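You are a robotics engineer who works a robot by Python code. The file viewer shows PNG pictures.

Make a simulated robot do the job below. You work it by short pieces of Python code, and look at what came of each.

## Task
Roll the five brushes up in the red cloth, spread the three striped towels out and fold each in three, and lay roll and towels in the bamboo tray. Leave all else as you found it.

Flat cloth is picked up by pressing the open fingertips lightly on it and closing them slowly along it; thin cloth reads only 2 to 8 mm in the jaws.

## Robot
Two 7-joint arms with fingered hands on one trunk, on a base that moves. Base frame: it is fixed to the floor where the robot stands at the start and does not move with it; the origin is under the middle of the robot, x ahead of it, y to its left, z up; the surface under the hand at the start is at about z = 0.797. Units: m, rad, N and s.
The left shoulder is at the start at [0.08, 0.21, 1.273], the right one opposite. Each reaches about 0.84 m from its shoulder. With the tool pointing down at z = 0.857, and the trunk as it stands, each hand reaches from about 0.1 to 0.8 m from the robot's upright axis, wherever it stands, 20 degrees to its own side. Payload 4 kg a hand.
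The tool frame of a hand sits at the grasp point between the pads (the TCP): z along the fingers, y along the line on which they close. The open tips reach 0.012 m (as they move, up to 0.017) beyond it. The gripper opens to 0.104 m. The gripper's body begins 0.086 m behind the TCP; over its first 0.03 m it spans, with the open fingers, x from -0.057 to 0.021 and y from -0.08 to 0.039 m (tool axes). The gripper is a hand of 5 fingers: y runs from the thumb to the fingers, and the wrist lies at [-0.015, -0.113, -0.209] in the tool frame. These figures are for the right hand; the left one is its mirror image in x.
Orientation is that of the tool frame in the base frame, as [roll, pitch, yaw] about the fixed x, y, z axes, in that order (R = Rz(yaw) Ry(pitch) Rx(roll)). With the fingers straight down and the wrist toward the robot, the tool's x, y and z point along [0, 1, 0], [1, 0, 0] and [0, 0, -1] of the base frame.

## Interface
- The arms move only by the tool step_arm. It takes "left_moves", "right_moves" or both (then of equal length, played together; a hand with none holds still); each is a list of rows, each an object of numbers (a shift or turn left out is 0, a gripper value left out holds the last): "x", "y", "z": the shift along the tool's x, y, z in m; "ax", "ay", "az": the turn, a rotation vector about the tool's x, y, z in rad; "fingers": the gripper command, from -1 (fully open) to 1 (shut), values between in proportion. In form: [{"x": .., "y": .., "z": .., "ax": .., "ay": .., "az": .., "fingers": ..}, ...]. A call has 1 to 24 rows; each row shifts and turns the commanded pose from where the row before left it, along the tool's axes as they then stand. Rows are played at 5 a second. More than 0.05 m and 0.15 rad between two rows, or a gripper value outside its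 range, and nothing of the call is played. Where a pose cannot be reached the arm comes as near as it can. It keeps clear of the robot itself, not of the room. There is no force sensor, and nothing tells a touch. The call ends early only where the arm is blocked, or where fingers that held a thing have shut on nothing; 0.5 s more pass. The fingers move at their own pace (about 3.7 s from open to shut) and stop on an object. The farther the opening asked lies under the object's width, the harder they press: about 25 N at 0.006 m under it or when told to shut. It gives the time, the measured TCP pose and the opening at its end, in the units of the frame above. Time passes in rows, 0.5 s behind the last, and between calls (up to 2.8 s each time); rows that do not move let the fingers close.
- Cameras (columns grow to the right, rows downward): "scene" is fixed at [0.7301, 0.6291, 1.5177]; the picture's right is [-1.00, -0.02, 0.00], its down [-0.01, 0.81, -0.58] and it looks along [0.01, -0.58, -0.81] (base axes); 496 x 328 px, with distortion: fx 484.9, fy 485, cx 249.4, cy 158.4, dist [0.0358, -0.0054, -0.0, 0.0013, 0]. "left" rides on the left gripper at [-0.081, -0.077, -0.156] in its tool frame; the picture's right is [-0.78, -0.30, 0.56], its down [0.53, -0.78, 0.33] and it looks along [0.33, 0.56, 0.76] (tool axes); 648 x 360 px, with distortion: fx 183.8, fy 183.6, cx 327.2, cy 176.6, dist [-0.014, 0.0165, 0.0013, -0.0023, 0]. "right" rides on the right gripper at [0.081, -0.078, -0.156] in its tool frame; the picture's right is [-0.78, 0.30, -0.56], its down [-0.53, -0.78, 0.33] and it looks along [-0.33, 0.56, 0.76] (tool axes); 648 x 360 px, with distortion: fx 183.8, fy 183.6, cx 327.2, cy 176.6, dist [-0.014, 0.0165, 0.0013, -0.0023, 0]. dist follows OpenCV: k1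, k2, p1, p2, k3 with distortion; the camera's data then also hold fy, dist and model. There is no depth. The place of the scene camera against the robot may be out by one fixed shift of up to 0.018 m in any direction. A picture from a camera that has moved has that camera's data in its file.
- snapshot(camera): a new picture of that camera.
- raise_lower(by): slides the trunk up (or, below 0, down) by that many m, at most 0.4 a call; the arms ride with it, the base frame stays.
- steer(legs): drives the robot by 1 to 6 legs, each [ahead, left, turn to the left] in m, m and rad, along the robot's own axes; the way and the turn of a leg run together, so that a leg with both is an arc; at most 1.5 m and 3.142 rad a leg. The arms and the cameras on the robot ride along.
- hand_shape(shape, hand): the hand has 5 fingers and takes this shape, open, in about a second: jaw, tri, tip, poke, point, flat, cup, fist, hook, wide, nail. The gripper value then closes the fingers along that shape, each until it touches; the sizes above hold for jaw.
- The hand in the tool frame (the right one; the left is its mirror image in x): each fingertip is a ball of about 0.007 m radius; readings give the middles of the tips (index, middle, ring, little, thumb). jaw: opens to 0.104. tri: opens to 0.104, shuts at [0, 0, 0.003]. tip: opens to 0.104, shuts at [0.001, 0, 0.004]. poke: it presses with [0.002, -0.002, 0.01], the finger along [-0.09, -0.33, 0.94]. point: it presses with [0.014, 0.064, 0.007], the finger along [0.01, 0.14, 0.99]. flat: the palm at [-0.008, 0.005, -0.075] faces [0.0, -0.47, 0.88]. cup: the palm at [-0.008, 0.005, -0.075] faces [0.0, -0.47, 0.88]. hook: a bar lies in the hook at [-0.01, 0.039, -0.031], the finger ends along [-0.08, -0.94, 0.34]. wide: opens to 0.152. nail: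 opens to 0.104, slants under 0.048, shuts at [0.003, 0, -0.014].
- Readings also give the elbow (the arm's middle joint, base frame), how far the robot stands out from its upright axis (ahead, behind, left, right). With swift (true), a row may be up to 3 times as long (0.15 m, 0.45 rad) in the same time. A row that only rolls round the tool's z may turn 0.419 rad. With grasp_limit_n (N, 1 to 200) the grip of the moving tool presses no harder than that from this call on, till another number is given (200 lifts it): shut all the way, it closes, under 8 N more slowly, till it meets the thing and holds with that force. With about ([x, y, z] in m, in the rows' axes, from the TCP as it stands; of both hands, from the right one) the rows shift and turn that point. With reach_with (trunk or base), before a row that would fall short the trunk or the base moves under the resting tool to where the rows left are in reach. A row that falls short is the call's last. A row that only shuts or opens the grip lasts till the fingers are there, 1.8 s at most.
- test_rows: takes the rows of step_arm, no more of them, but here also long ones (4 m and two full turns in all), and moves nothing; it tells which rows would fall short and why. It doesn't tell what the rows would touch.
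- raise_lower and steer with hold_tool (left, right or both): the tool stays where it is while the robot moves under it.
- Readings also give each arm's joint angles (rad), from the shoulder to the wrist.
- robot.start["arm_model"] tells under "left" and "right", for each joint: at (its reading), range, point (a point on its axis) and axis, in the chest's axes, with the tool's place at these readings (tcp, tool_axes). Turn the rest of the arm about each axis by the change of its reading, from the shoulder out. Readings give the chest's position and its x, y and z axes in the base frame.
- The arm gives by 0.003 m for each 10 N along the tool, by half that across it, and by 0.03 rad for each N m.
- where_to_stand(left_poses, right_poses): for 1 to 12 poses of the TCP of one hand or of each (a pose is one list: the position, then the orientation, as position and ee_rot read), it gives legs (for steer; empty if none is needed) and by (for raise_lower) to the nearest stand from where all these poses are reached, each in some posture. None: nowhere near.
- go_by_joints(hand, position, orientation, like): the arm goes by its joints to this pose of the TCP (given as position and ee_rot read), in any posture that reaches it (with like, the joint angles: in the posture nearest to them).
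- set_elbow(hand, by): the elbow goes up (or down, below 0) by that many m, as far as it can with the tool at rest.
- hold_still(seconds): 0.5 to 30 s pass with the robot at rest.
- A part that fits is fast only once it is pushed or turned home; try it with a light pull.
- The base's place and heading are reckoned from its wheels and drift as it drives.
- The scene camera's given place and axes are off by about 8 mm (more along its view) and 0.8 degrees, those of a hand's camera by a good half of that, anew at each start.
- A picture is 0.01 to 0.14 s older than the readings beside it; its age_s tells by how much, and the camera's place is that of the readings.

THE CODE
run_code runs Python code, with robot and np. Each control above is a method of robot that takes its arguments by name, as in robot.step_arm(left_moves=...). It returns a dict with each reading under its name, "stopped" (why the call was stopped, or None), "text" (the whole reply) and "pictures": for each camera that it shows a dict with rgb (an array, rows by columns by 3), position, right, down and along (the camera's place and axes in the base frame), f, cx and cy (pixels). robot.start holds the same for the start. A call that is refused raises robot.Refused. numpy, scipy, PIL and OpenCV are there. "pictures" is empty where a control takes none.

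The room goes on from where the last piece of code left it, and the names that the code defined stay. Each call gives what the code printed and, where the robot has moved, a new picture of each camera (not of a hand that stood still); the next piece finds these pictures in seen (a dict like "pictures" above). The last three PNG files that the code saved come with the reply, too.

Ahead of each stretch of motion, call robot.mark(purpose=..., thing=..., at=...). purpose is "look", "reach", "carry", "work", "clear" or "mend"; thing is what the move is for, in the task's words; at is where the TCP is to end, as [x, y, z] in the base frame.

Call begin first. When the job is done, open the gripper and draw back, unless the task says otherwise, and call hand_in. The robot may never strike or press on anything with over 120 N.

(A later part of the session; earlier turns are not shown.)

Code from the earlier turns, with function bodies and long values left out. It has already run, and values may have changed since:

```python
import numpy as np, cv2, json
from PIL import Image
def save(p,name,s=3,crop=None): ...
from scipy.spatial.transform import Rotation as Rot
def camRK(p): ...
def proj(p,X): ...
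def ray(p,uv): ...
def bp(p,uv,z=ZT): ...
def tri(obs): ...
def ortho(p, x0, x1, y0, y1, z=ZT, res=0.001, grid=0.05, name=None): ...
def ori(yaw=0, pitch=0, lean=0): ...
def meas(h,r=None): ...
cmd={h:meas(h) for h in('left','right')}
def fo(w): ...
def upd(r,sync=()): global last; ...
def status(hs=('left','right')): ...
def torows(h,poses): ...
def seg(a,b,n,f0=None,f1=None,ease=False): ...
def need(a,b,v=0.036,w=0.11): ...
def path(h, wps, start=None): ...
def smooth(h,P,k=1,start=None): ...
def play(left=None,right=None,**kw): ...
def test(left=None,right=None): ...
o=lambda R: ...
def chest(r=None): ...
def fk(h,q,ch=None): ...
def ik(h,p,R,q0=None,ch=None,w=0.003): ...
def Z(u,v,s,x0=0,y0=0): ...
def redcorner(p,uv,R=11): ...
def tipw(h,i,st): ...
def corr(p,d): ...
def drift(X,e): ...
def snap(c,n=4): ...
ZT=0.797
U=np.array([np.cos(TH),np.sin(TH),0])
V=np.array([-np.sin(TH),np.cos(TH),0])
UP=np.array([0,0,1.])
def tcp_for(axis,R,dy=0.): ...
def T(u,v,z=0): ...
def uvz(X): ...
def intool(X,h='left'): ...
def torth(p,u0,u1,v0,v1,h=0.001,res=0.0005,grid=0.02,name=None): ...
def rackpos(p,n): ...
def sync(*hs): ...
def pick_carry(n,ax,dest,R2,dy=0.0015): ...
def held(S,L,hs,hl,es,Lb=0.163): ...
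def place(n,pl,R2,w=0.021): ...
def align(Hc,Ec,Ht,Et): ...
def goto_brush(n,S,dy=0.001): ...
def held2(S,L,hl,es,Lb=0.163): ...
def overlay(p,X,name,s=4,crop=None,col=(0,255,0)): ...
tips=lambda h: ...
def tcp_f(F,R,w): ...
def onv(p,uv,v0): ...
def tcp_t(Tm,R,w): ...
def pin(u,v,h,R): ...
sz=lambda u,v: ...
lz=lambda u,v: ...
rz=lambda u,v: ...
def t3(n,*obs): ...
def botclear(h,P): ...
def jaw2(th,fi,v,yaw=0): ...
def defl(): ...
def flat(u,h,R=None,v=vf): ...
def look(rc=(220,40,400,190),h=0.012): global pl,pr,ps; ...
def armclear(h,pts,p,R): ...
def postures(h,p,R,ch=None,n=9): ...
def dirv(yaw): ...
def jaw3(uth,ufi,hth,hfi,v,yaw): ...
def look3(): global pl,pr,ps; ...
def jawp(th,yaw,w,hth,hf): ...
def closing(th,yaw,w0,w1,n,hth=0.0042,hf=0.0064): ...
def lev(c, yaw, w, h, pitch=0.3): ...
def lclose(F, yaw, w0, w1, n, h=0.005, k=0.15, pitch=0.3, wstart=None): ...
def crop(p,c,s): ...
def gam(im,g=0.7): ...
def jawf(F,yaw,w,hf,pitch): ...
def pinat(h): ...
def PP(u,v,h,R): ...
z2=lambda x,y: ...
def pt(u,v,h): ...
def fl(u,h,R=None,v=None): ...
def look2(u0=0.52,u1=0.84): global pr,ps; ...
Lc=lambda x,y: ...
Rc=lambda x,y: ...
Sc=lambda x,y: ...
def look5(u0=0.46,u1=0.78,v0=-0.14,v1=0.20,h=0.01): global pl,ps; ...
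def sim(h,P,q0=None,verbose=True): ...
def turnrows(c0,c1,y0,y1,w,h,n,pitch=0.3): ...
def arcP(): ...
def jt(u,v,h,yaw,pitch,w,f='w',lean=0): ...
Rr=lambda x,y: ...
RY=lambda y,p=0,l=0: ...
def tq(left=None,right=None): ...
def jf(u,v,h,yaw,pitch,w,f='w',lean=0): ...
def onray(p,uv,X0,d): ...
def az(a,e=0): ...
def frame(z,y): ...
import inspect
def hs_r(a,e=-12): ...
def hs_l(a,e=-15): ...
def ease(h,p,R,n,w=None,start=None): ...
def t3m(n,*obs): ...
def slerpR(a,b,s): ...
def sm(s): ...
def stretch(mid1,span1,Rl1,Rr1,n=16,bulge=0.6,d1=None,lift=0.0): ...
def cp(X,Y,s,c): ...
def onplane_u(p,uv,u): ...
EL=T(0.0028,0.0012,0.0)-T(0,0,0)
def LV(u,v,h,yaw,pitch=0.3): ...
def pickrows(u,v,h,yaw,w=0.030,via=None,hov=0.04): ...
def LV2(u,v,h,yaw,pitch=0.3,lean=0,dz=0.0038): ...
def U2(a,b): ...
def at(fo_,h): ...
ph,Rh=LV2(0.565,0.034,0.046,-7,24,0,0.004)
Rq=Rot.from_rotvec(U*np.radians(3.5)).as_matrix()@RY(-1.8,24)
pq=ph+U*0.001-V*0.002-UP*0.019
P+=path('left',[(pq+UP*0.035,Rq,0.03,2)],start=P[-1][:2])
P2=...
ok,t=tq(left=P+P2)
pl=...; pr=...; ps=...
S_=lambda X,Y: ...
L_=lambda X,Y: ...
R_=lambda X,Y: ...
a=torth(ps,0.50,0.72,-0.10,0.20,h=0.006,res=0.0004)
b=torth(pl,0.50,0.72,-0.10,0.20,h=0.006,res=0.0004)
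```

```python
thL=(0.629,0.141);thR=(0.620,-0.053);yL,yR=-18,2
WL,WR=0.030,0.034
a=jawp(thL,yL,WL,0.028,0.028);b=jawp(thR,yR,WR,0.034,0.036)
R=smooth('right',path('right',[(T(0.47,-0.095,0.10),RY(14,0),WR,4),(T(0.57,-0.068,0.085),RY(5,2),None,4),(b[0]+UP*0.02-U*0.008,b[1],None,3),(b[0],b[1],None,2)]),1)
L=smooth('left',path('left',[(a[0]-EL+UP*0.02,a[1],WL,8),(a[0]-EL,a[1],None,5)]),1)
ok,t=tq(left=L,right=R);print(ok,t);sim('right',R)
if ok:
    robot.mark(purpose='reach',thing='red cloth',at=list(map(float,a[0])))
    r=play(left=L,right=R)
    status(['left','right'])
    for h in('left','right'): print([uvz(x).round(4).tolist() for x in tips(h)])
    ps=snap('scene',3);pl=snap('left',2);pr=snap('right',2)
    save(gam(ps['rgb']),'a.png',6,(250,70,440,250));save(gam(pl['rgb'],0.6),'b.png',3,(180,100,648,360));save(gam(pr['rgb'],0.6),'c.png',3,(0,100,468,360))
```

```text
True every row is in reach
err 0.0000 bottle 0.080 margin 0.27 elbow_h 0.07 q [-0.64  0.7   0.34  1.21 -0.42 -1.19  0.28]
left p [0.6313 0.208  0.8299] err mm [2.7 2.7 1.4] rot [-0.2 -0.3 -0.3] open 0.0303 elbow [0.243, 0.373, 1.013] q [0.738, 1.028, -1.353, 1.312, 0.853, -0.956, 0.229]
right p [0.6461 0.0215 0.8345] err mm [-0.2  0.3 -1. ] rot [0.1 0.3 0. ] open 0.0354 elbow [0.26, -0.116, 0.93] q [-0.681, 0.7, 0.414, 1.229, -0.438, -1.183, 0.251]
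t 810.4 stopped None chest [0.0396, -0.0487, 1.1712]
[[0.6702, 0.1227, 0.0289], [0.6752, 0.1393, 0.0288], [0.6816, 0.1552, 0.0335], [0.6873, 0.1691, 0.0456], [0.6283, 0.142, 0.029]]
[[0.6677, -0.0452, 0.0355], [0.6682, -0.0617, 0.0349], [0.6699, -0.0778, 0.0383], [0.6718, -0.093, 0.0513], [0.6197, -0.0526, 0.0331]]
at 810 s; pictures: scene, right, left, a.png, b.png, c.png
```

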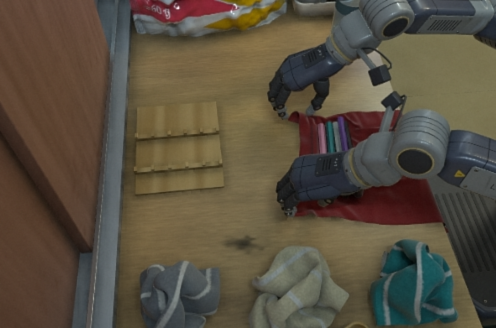

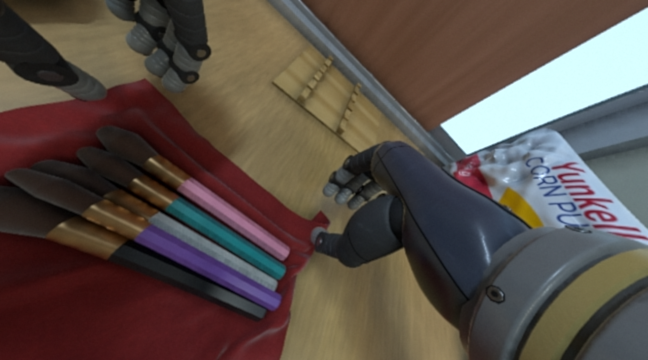

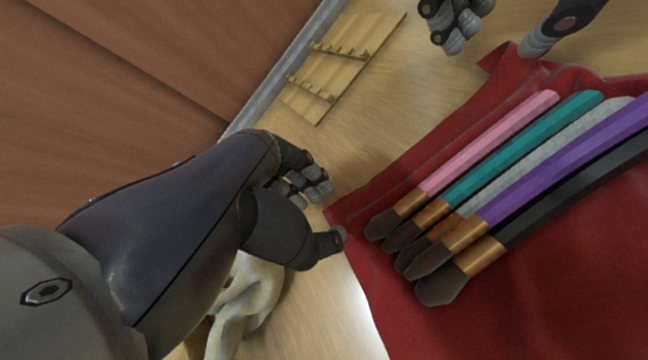

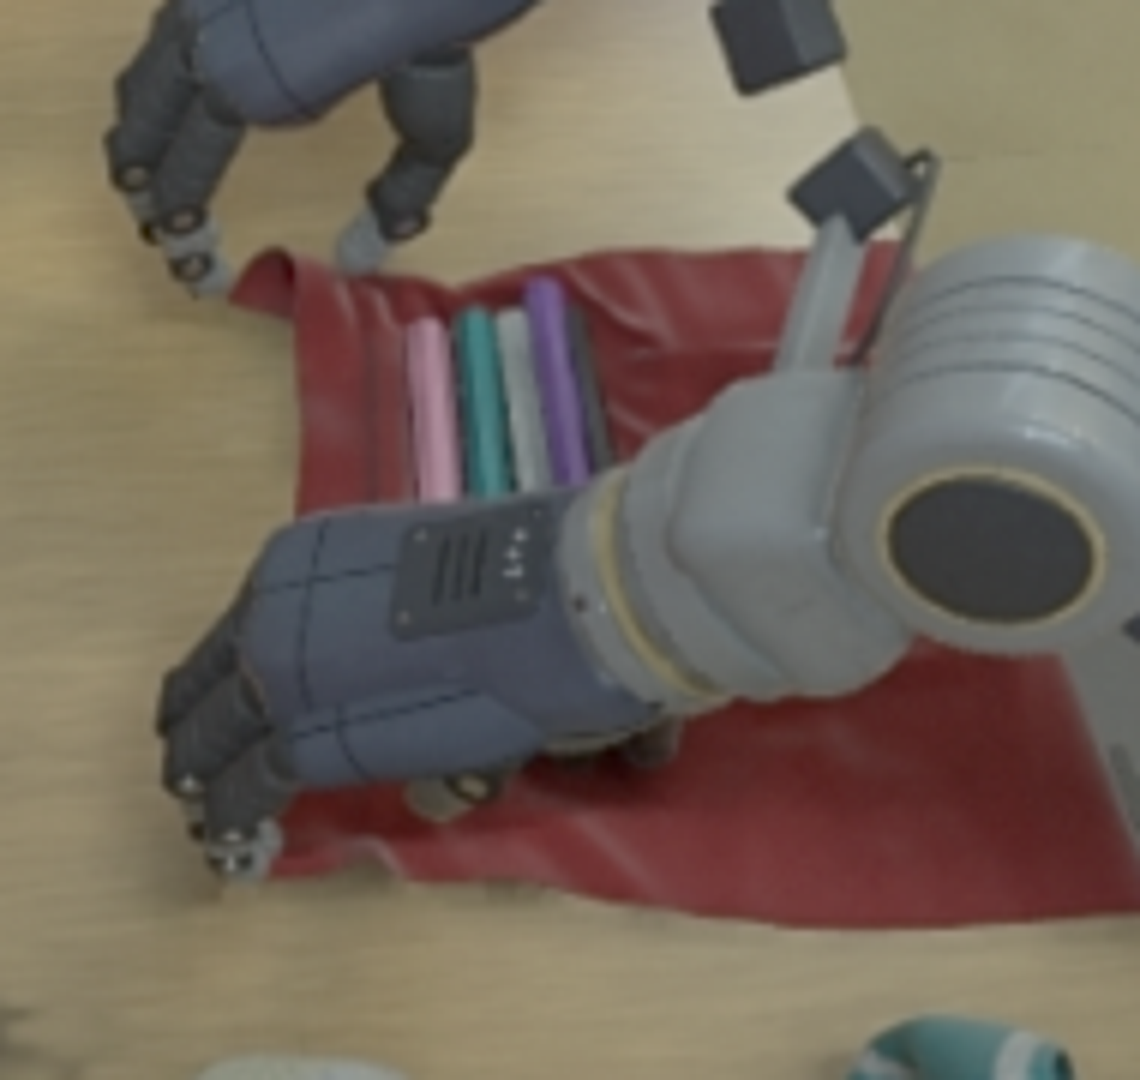

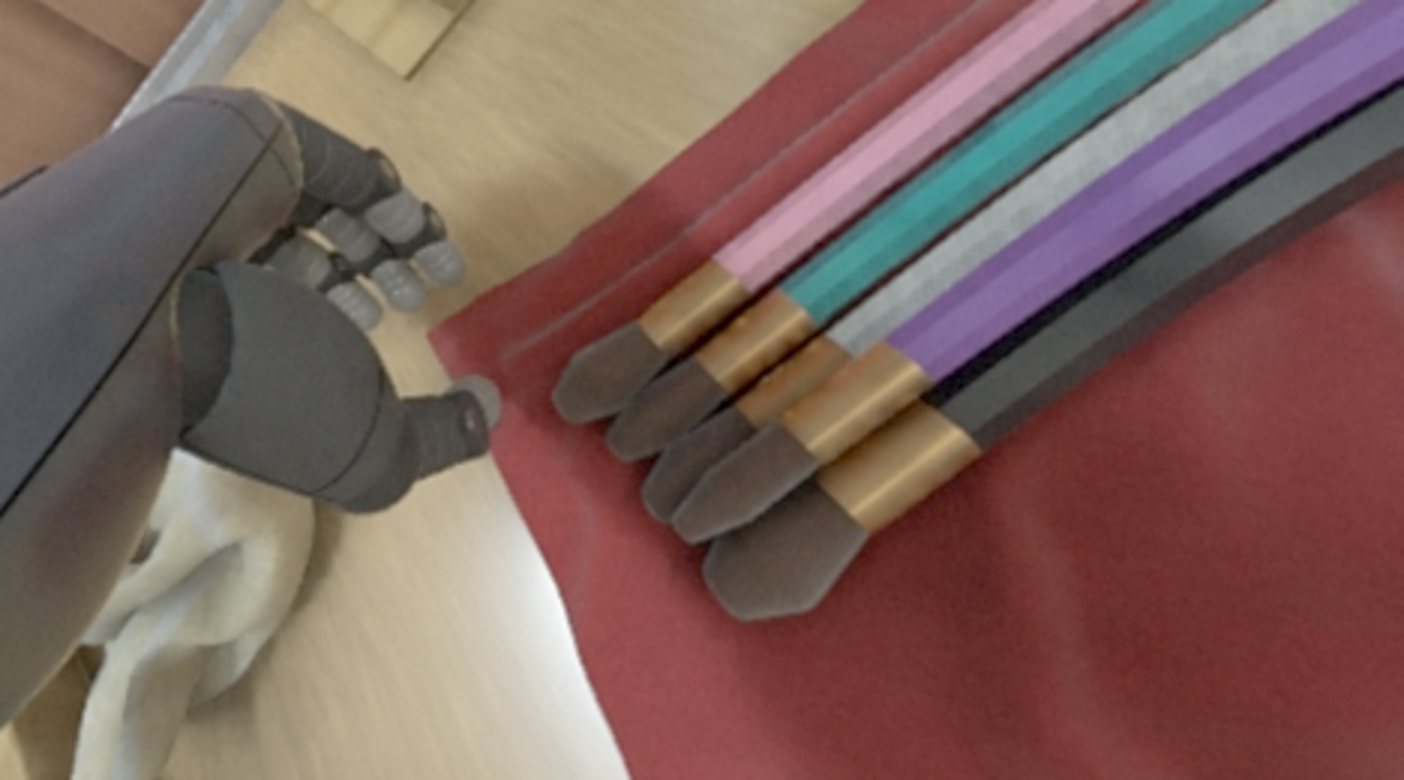

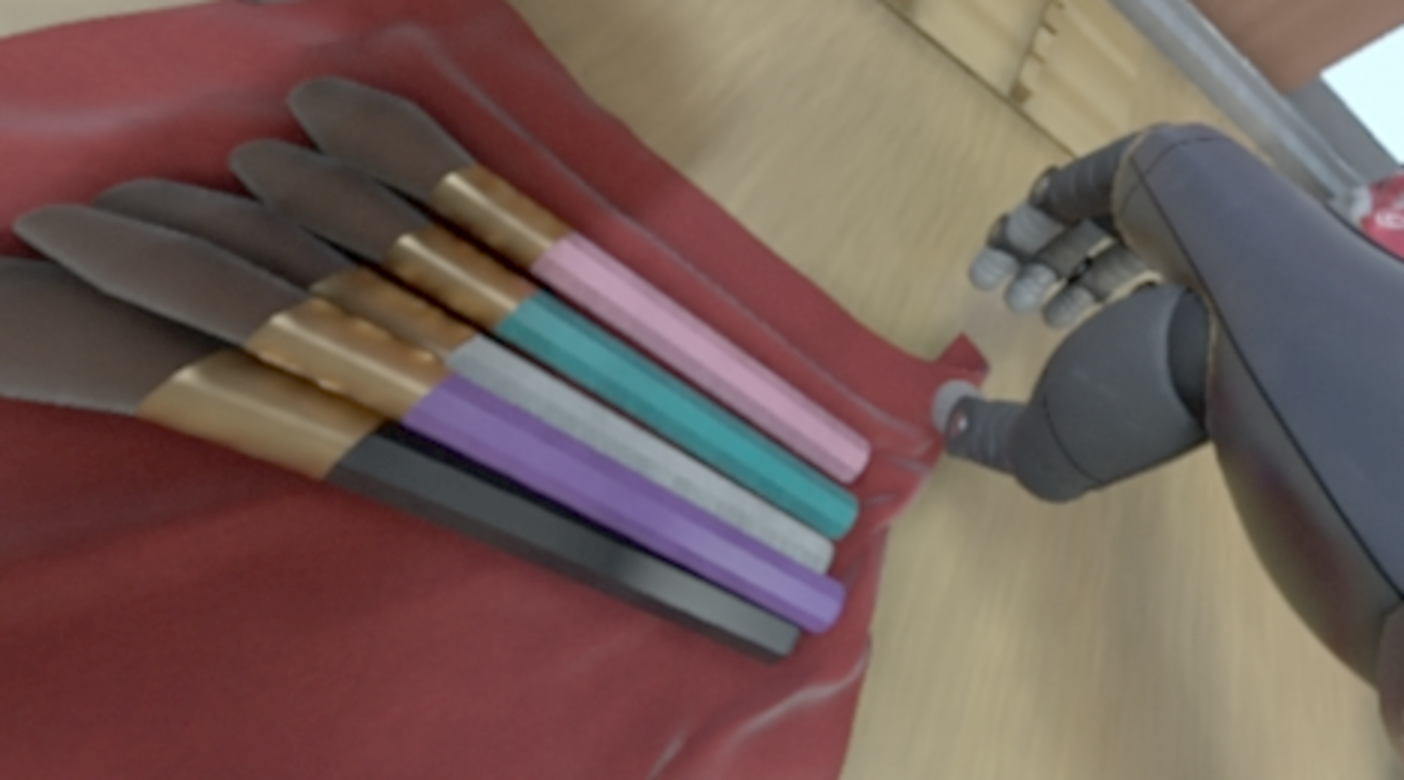

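```python
def closerows(th,yaw,W,hth,hf,off=0,step=0.0052,f0=None):
    P=[];w=W
    while w>0.0005:
        w=max(w-step,0.0);p,R,f=jawp(th,yaw,w,hth,hf);P.append((p-off,R,f if w>0.0125 else 1.0))
    return P
WL=0.024
a1=jawp(thL,yL,WL,0.014,0.014);a2=jawp(thL,yL,WL,0.0060,0.0058)
b1=jawp(thR,yR,WR,0.016,0.018);b2=jawp(thR,yR,WR,0.0088,0.0092)
L=path('left',[(a1[0]-EL,a1[1],WL,2),(a2[0]-EL,a2[1],None,2)]);L+=[L[-1]]*3+closerows(thL,yL,WL,0.0060,0.0058,EL)
R=path('right',[(b1[0],b1[1],None,2),(b2[0],b2[1],None,2)]);R+=[R[-1]]+closerows(thR,yR,WR,0.0088,0.0092)
n=max(len(L),len(R))+3
L+=[(L[-1][0],L[-1][1],1.0)]*(n-len(L));R+=[(R[-1][0],R[-1][1],1.0)]*(n-len(R))
ok,t=tq(left=L,right=R);print(ok,t)
if ok:
    robot.mark(purpose='reach',thing='red cloth',at=list(map(float,L[-1][0])))
    r=play(left=L,right=R,grasp_limit_n=15)
    status(['left','right'])
    for h in('left','right'): print([uvz(x).round(4).tolist() for x in tips(h)])
    ps=snap('scene',3);pl=snap('left',2);pr=snap('right',2)
    save(gam(ps['rgb']),'a.png',6,(250,70,440,250));save(gam(pl['rgb'],0.6),'b.png',3,(180,20,648,320));save(gam(pr['rgb'],0.6),'c.png',3,(0,20,468,320))
```

```text
True every row is in reach
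left p [0.6159 0.2106 0.8089] err mm [2.  2.3 2.6] rot [-0.1 -0.3 -0.3] open 0.0 elbow [0.225, 0.375, 0.999] q [0.801, 0.974, -1.403, 1.353, 0.81, -0.908, 0.232]
right p [0.6296 0.0192 0.8111] err mm [0.1 0.6 1.8] rot [0.3 0.2 0.1] open 0.0 elbow [0.243, -0.127, 0.916] q [-0.705, 0.623, 0.412, 1.262, -0.433, -1.15, 0.286]
t 813.8 stopped None chest [0.0383, -0.049, 1.1706]
[[0.638, 0.1327, 0.0081], [0.641, 0.1496, 0.009], [0.6431, 0.1665, 0.0118], [0.6489, 0.1795, 0.0255], [0.633, 0.1418, 0.0093]]
[[0.6306, -0.045, 0.0102], [0.6291, -0.0637, 0.0098], [0.6281, -0.0798, 0.0145], [0.6314, -0.0953, 0.0256], [0.6202, -0.0518, 0.0102]]
at 815 s; pictures: scene, right, left, a.png, b.png, c.png
```

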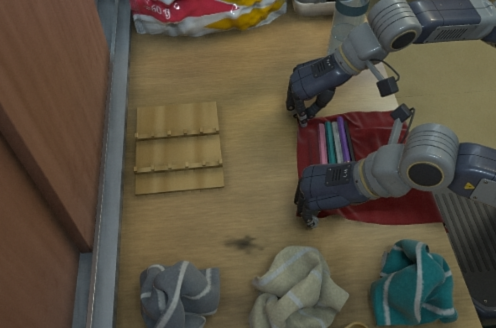

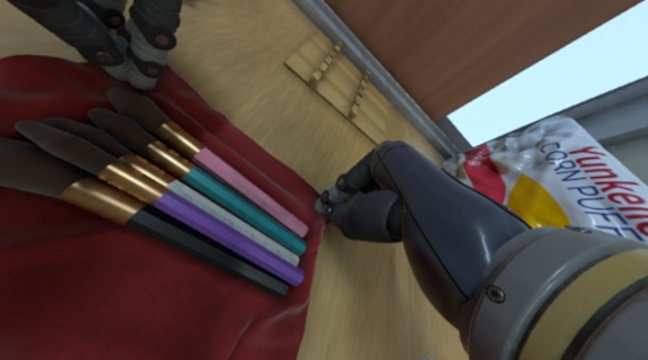

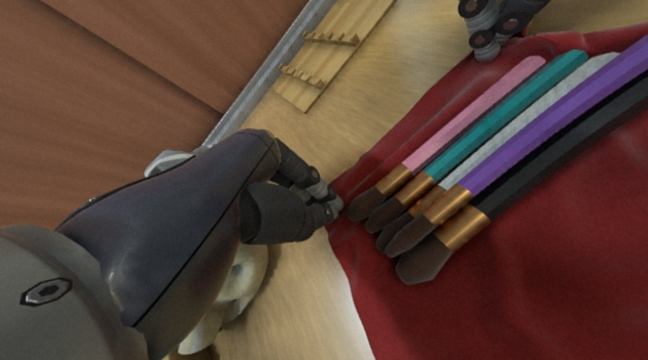

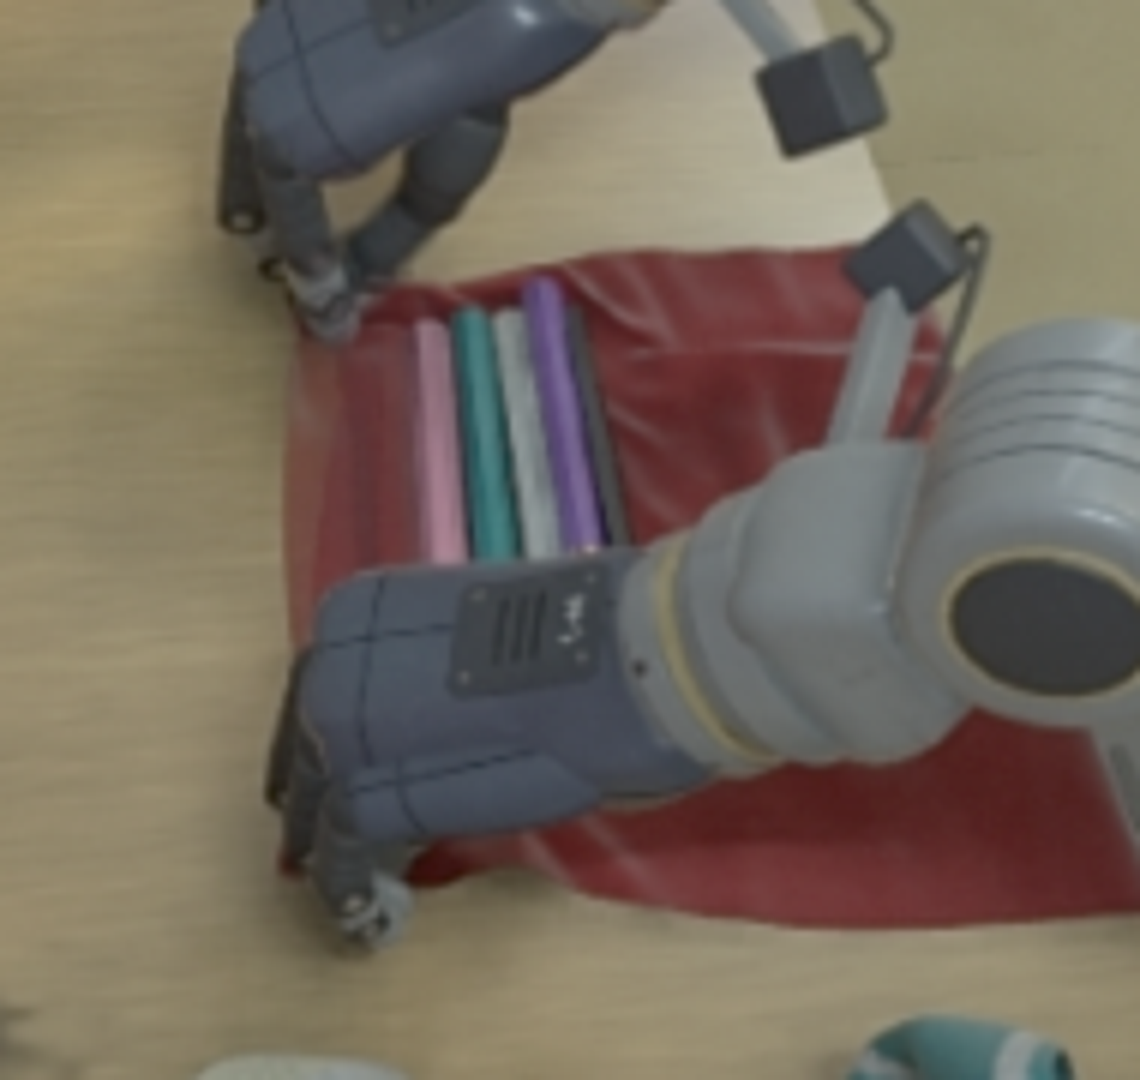

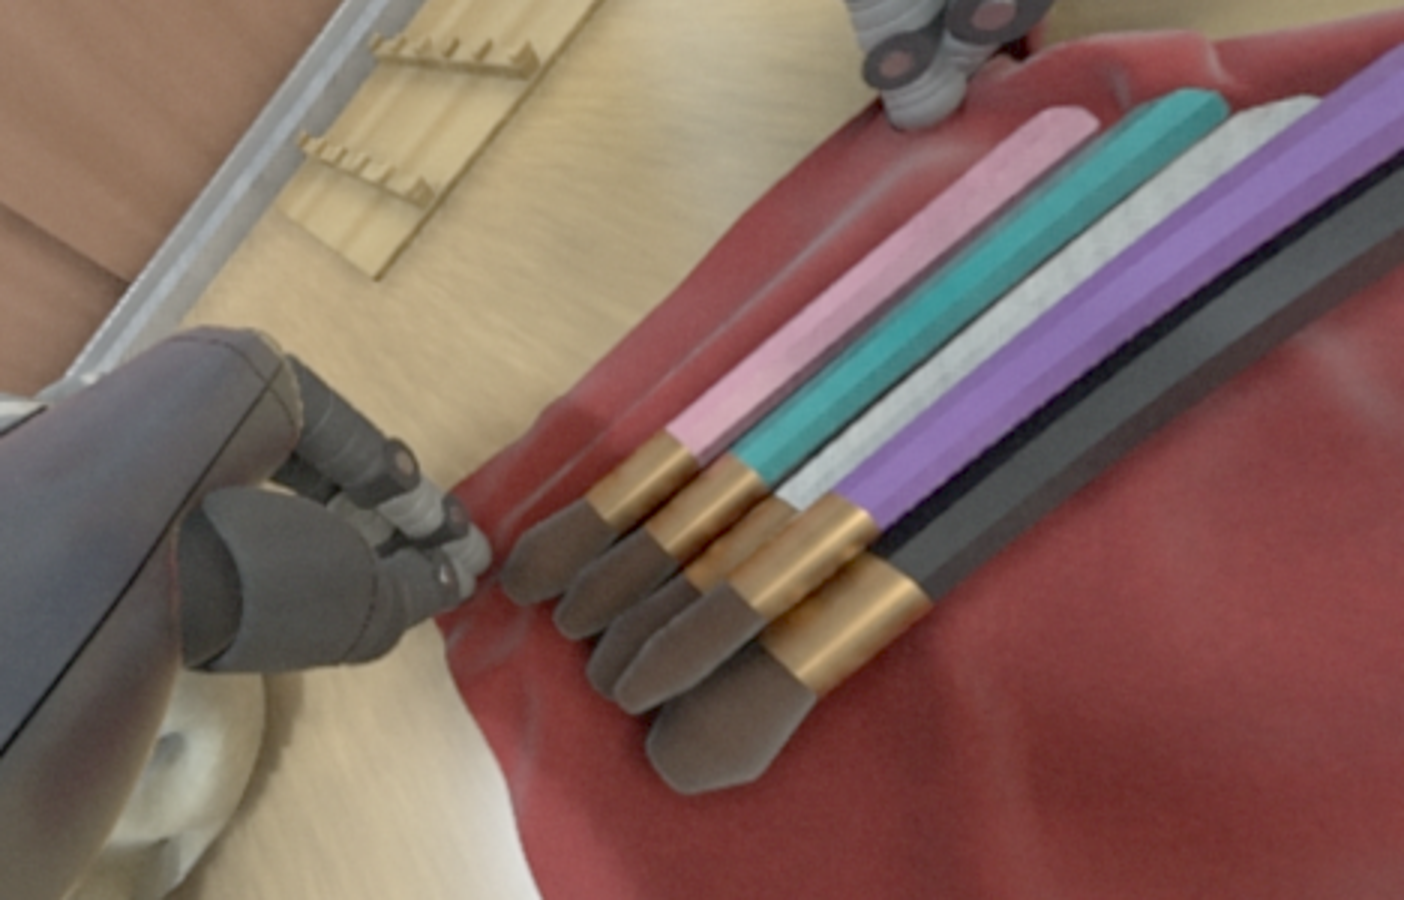

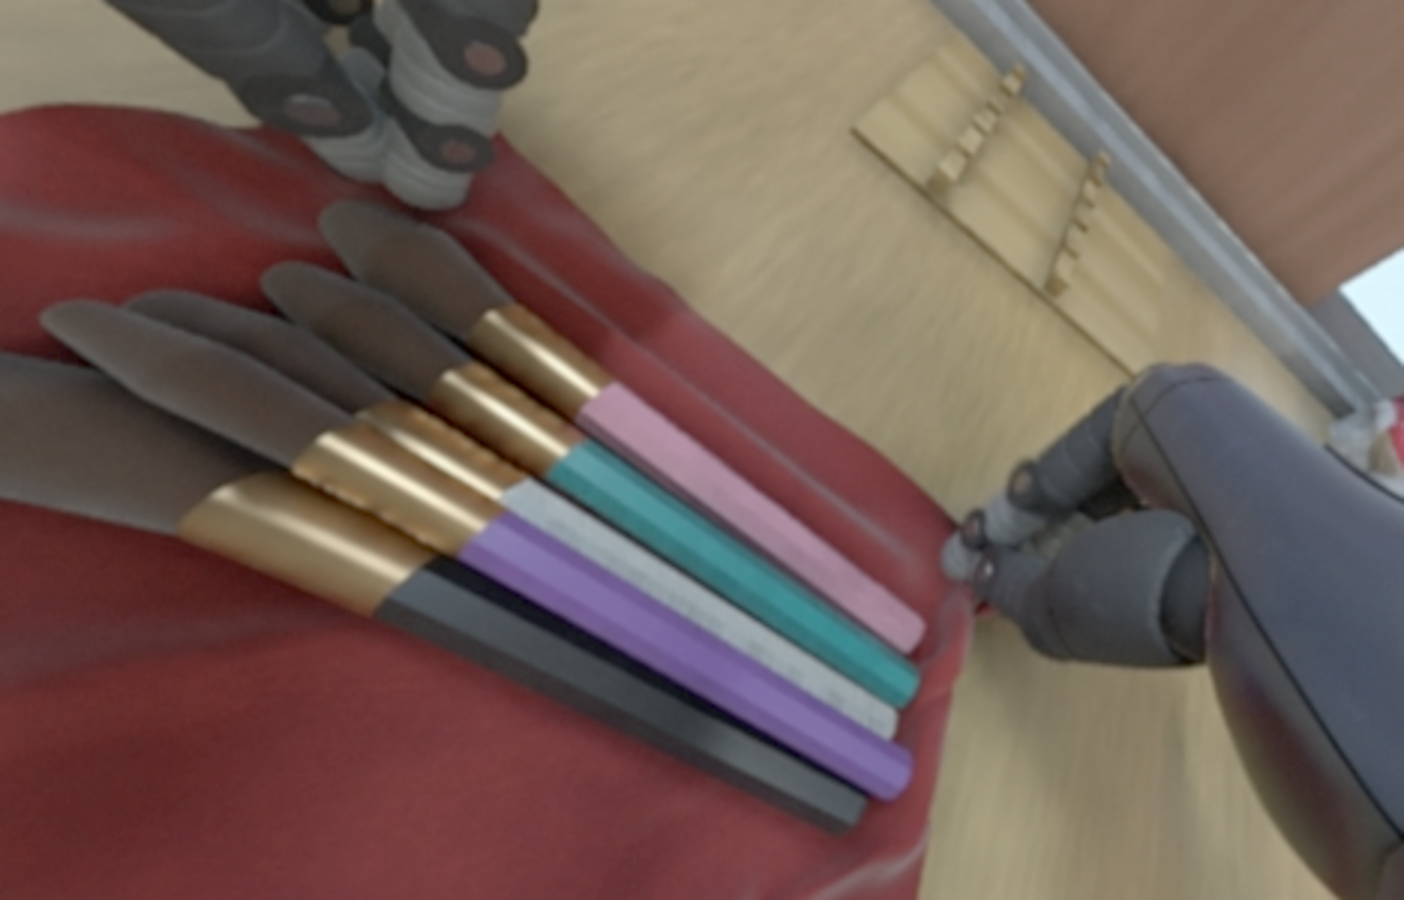

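```python
ps=snap('scene',6);pl=snap('left',4);pr=snap('right',4)
save(np.hstack([gam(ps['rgb'],0.6)[100:145,285:335],gam(ps['rgb'],0.6)[195:240,288:338]]),'a.png',14)
save(np.hstack([gam(pl['rgb'],0.5)[0:90,440:560],gam(pl['rgb'],0.5)[170:260,280:400]]),'b.png',6);save(np.hstack([gam(pr['rgb'],0.5)[20:110,60:190],gam(pr['rgb'],0.5)[165:255,270:390]]),'c.png',6)
```

```text
at 819 s; pictures: a.png, b.png, c.png
```

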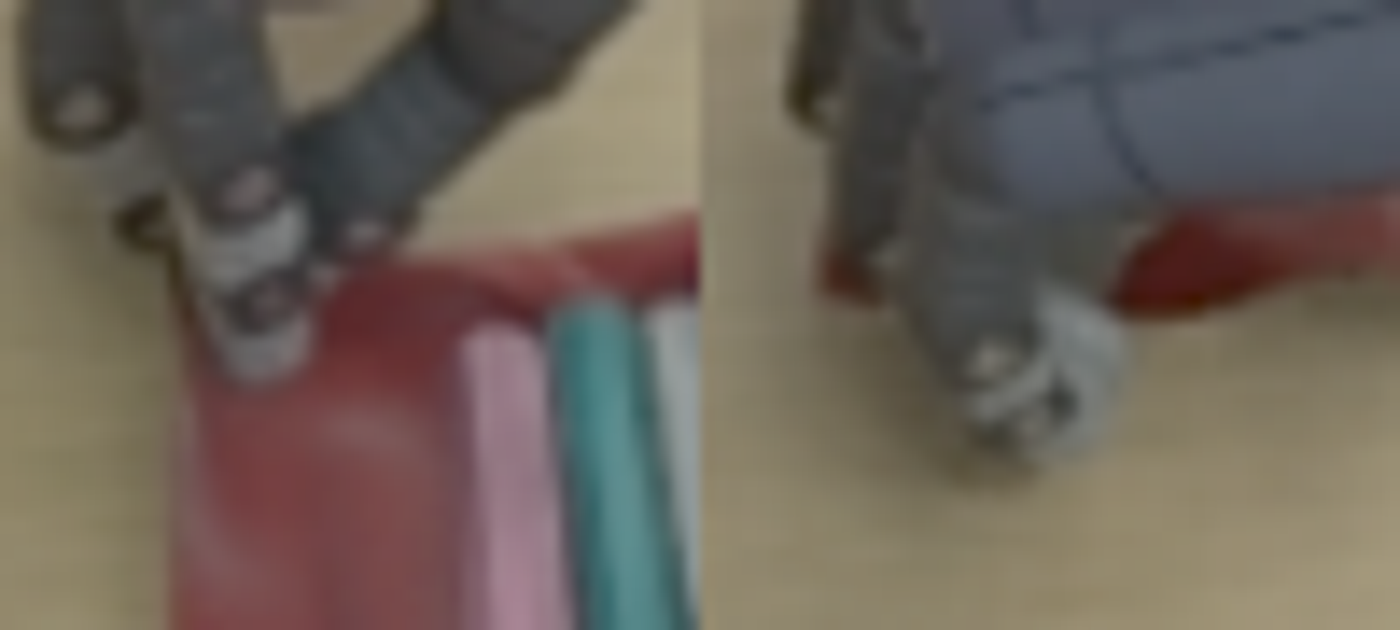

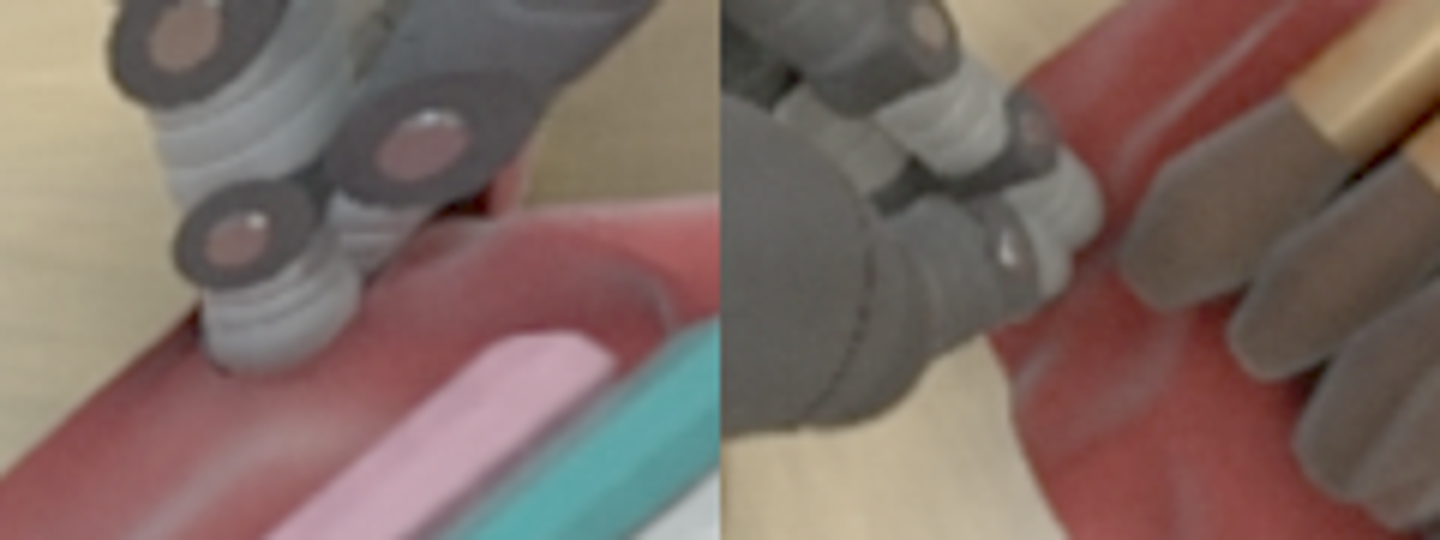

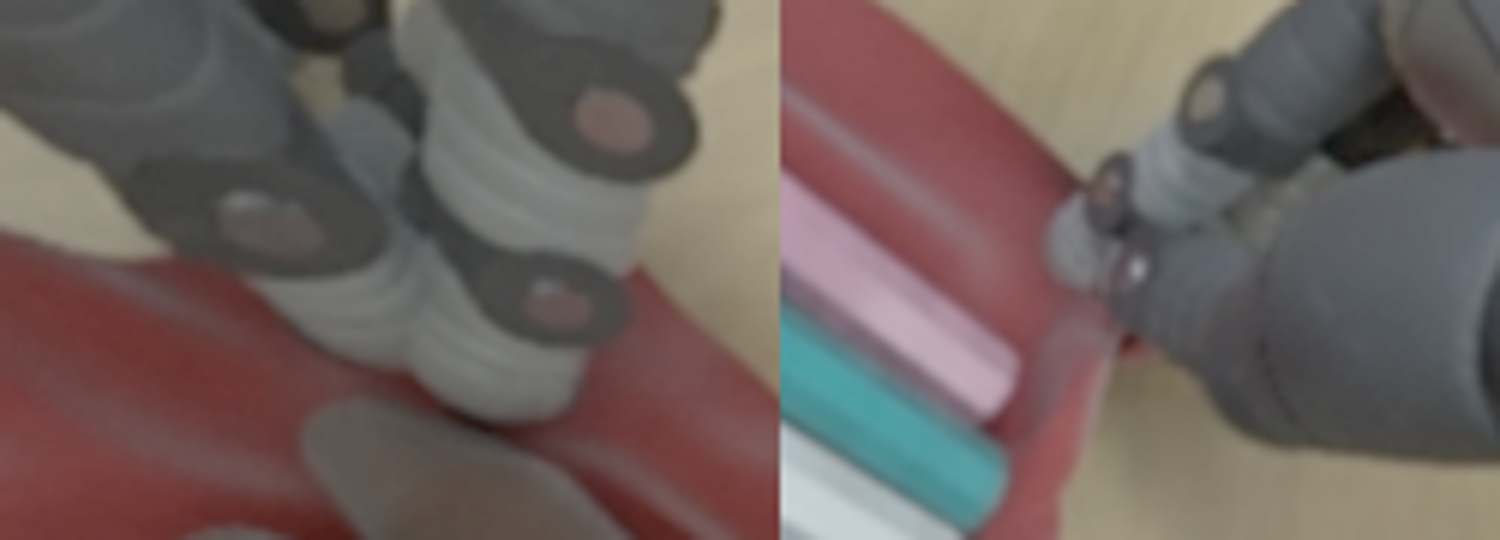

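```python
pl0,Rl0=cmd['left'];pr0,Rr0=cmd['right']
L=path('left',[(pl0+UP*0.015+U*0.008,Rl0,None,4)]);R=path('right',[(pr0+UP*0.015+U*0.008,Rr0,None,4)])
robot.mark(purpose='work',thing='red cloth',at=list(map(float,L[-1][0])))
r=play(left=L,right=R)
ps=snap('scene',3);pl=snap('left',2);pr=snap('right',2)
save(gam(ps['rgb']),'a.png',6,(250,70,440,250));save(gam(pl['rgb'],0.6),'b.png',3,(180,0,648,320));save(gam(pr['rgb'],0.6),'c.png',3,(0,0,468,320))
```

```text
at 821 s; pictures: scene, right, left, a.png, b.png, c.png
```

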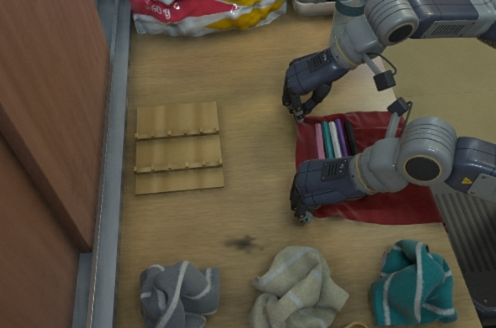

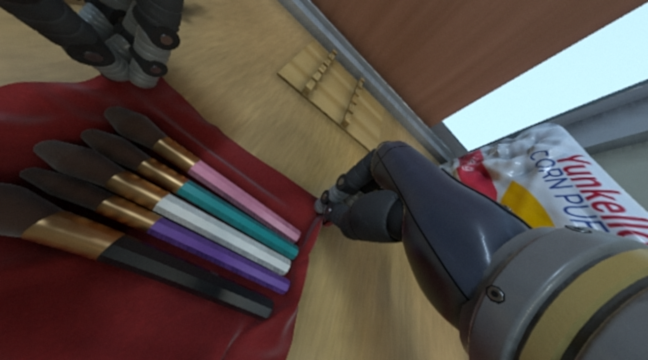

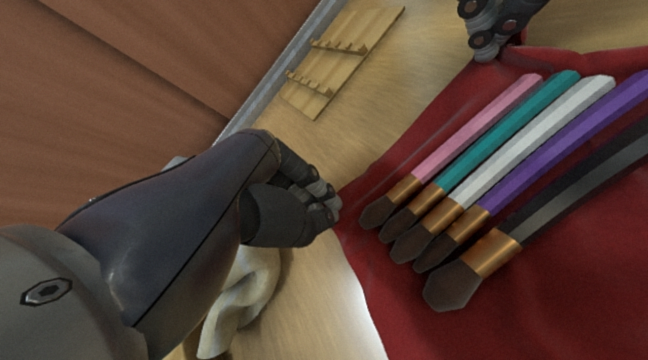

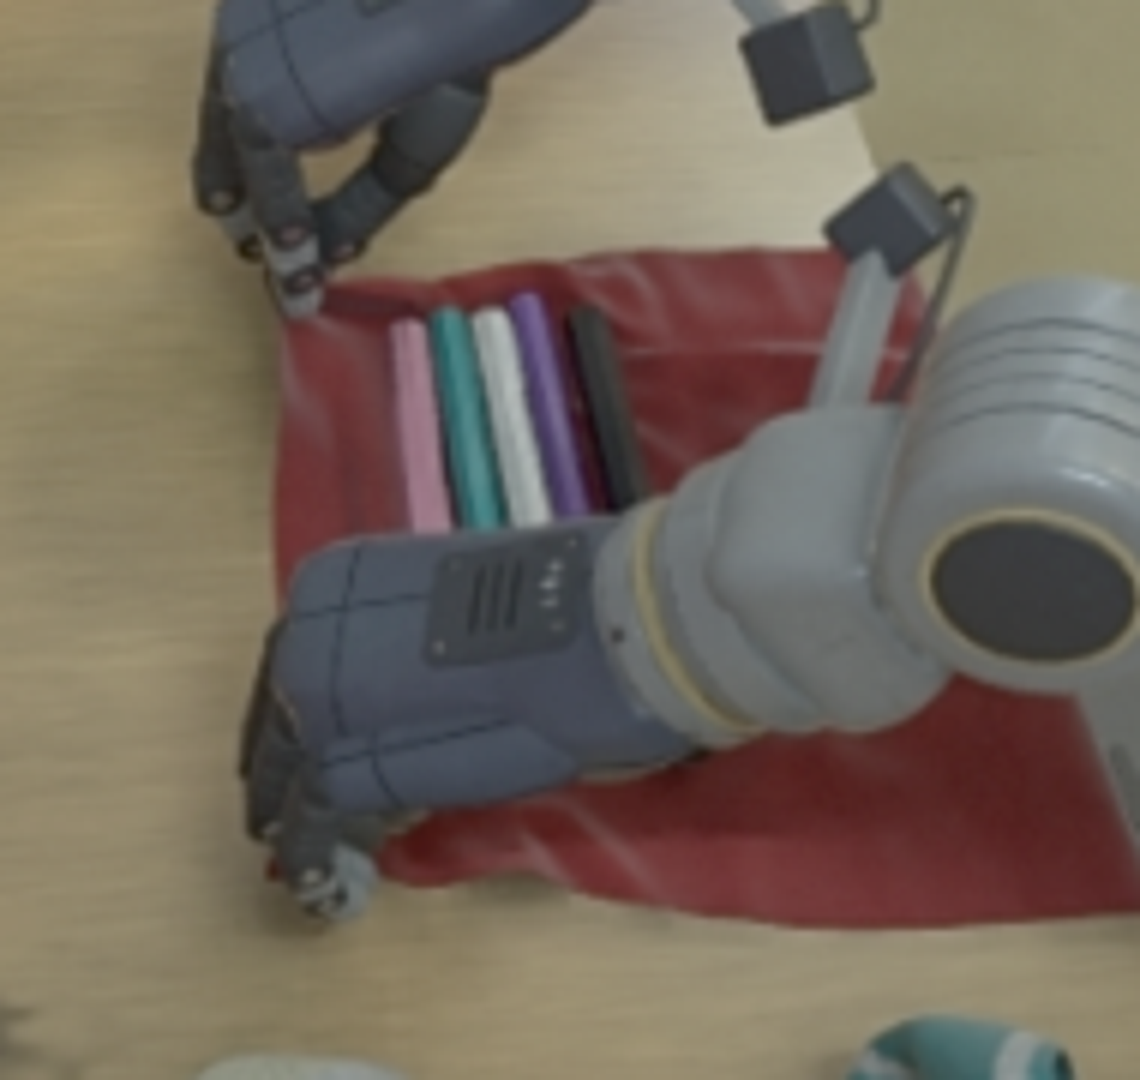

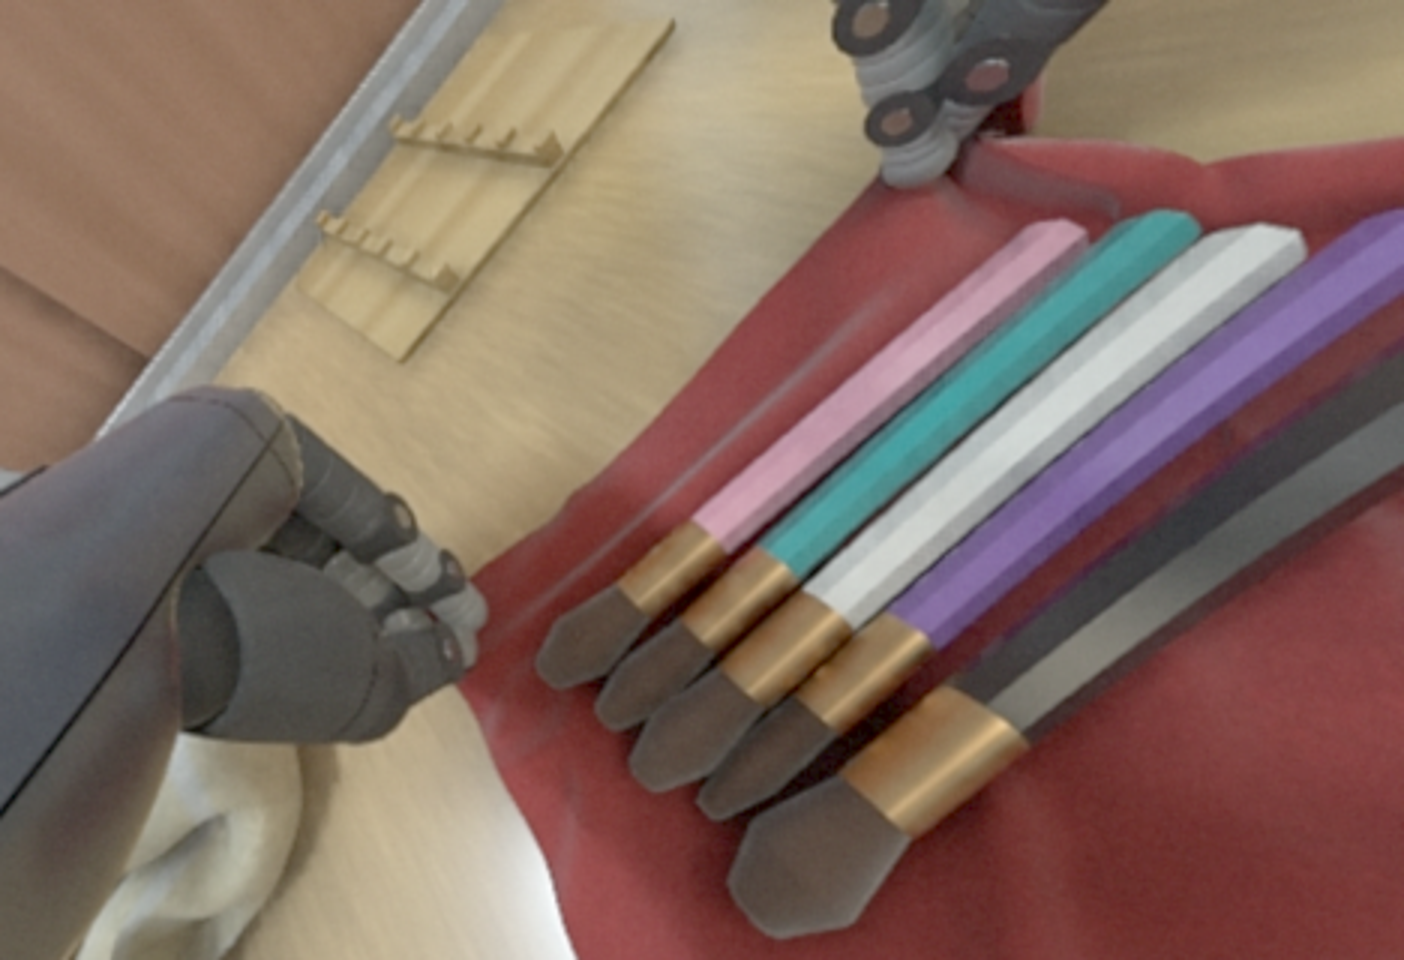

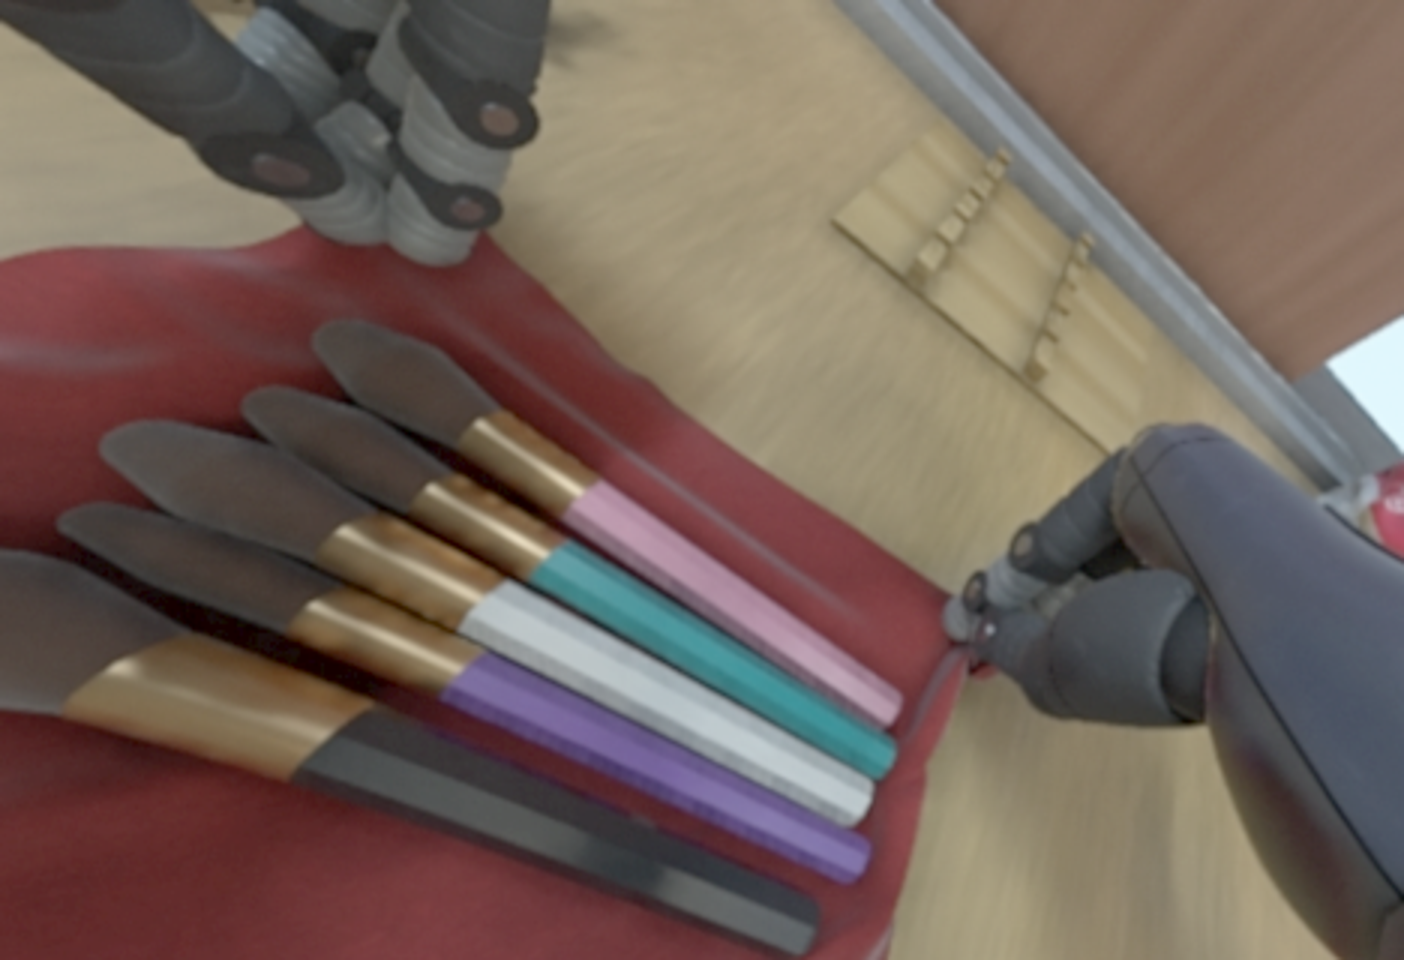

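```python
pr0,Rr0=cmd['right'];pl0,Rl0=cmd['left']
print(uvz(pr0),uvz(pl0))
Rr3=RY(0,8,10)
R=path('right',[(T(0.624,-0.063,0.046),Rr3,None,6)])
Rl3=RY(-30,0,-12)
L=path('left',[(T(0.66,0.135,0.055),Rl3,0.03,6)])
ok,t=tq(left=L,right=R);print(ok,t);sim('right',R)
if ok:
    robot.mark(purpose='mend',thing='red cloth',at=list(map(float,R[-1][0])))
    r=play(left=L,right=R)
    ps=snap('scene',3);pl=snap('left',2);pr=snap('right',2)
    save(gam(ps['rgb']),'a.png',6,(250,70,440,250));save(gam(pl['rgb'],0.6),'b.png',3,(180,0,648,320));save(gam(pr['rgb'],0.6),'c.png',3,(0,0,468,320))
```

```text
[ 0.6356 -0.0527  0.0273] [0.6415 0.1374 0.0243]
True every row is in reach
err 0.0000 bottle 0.050 margin 0.85 elbow_h 0.11 q [-0.7   0.55  0.46  1.44 -0.26 -1.13  0.26]
at 825 s; pictures: scene, right, left, a.png, b.png, c.png
```

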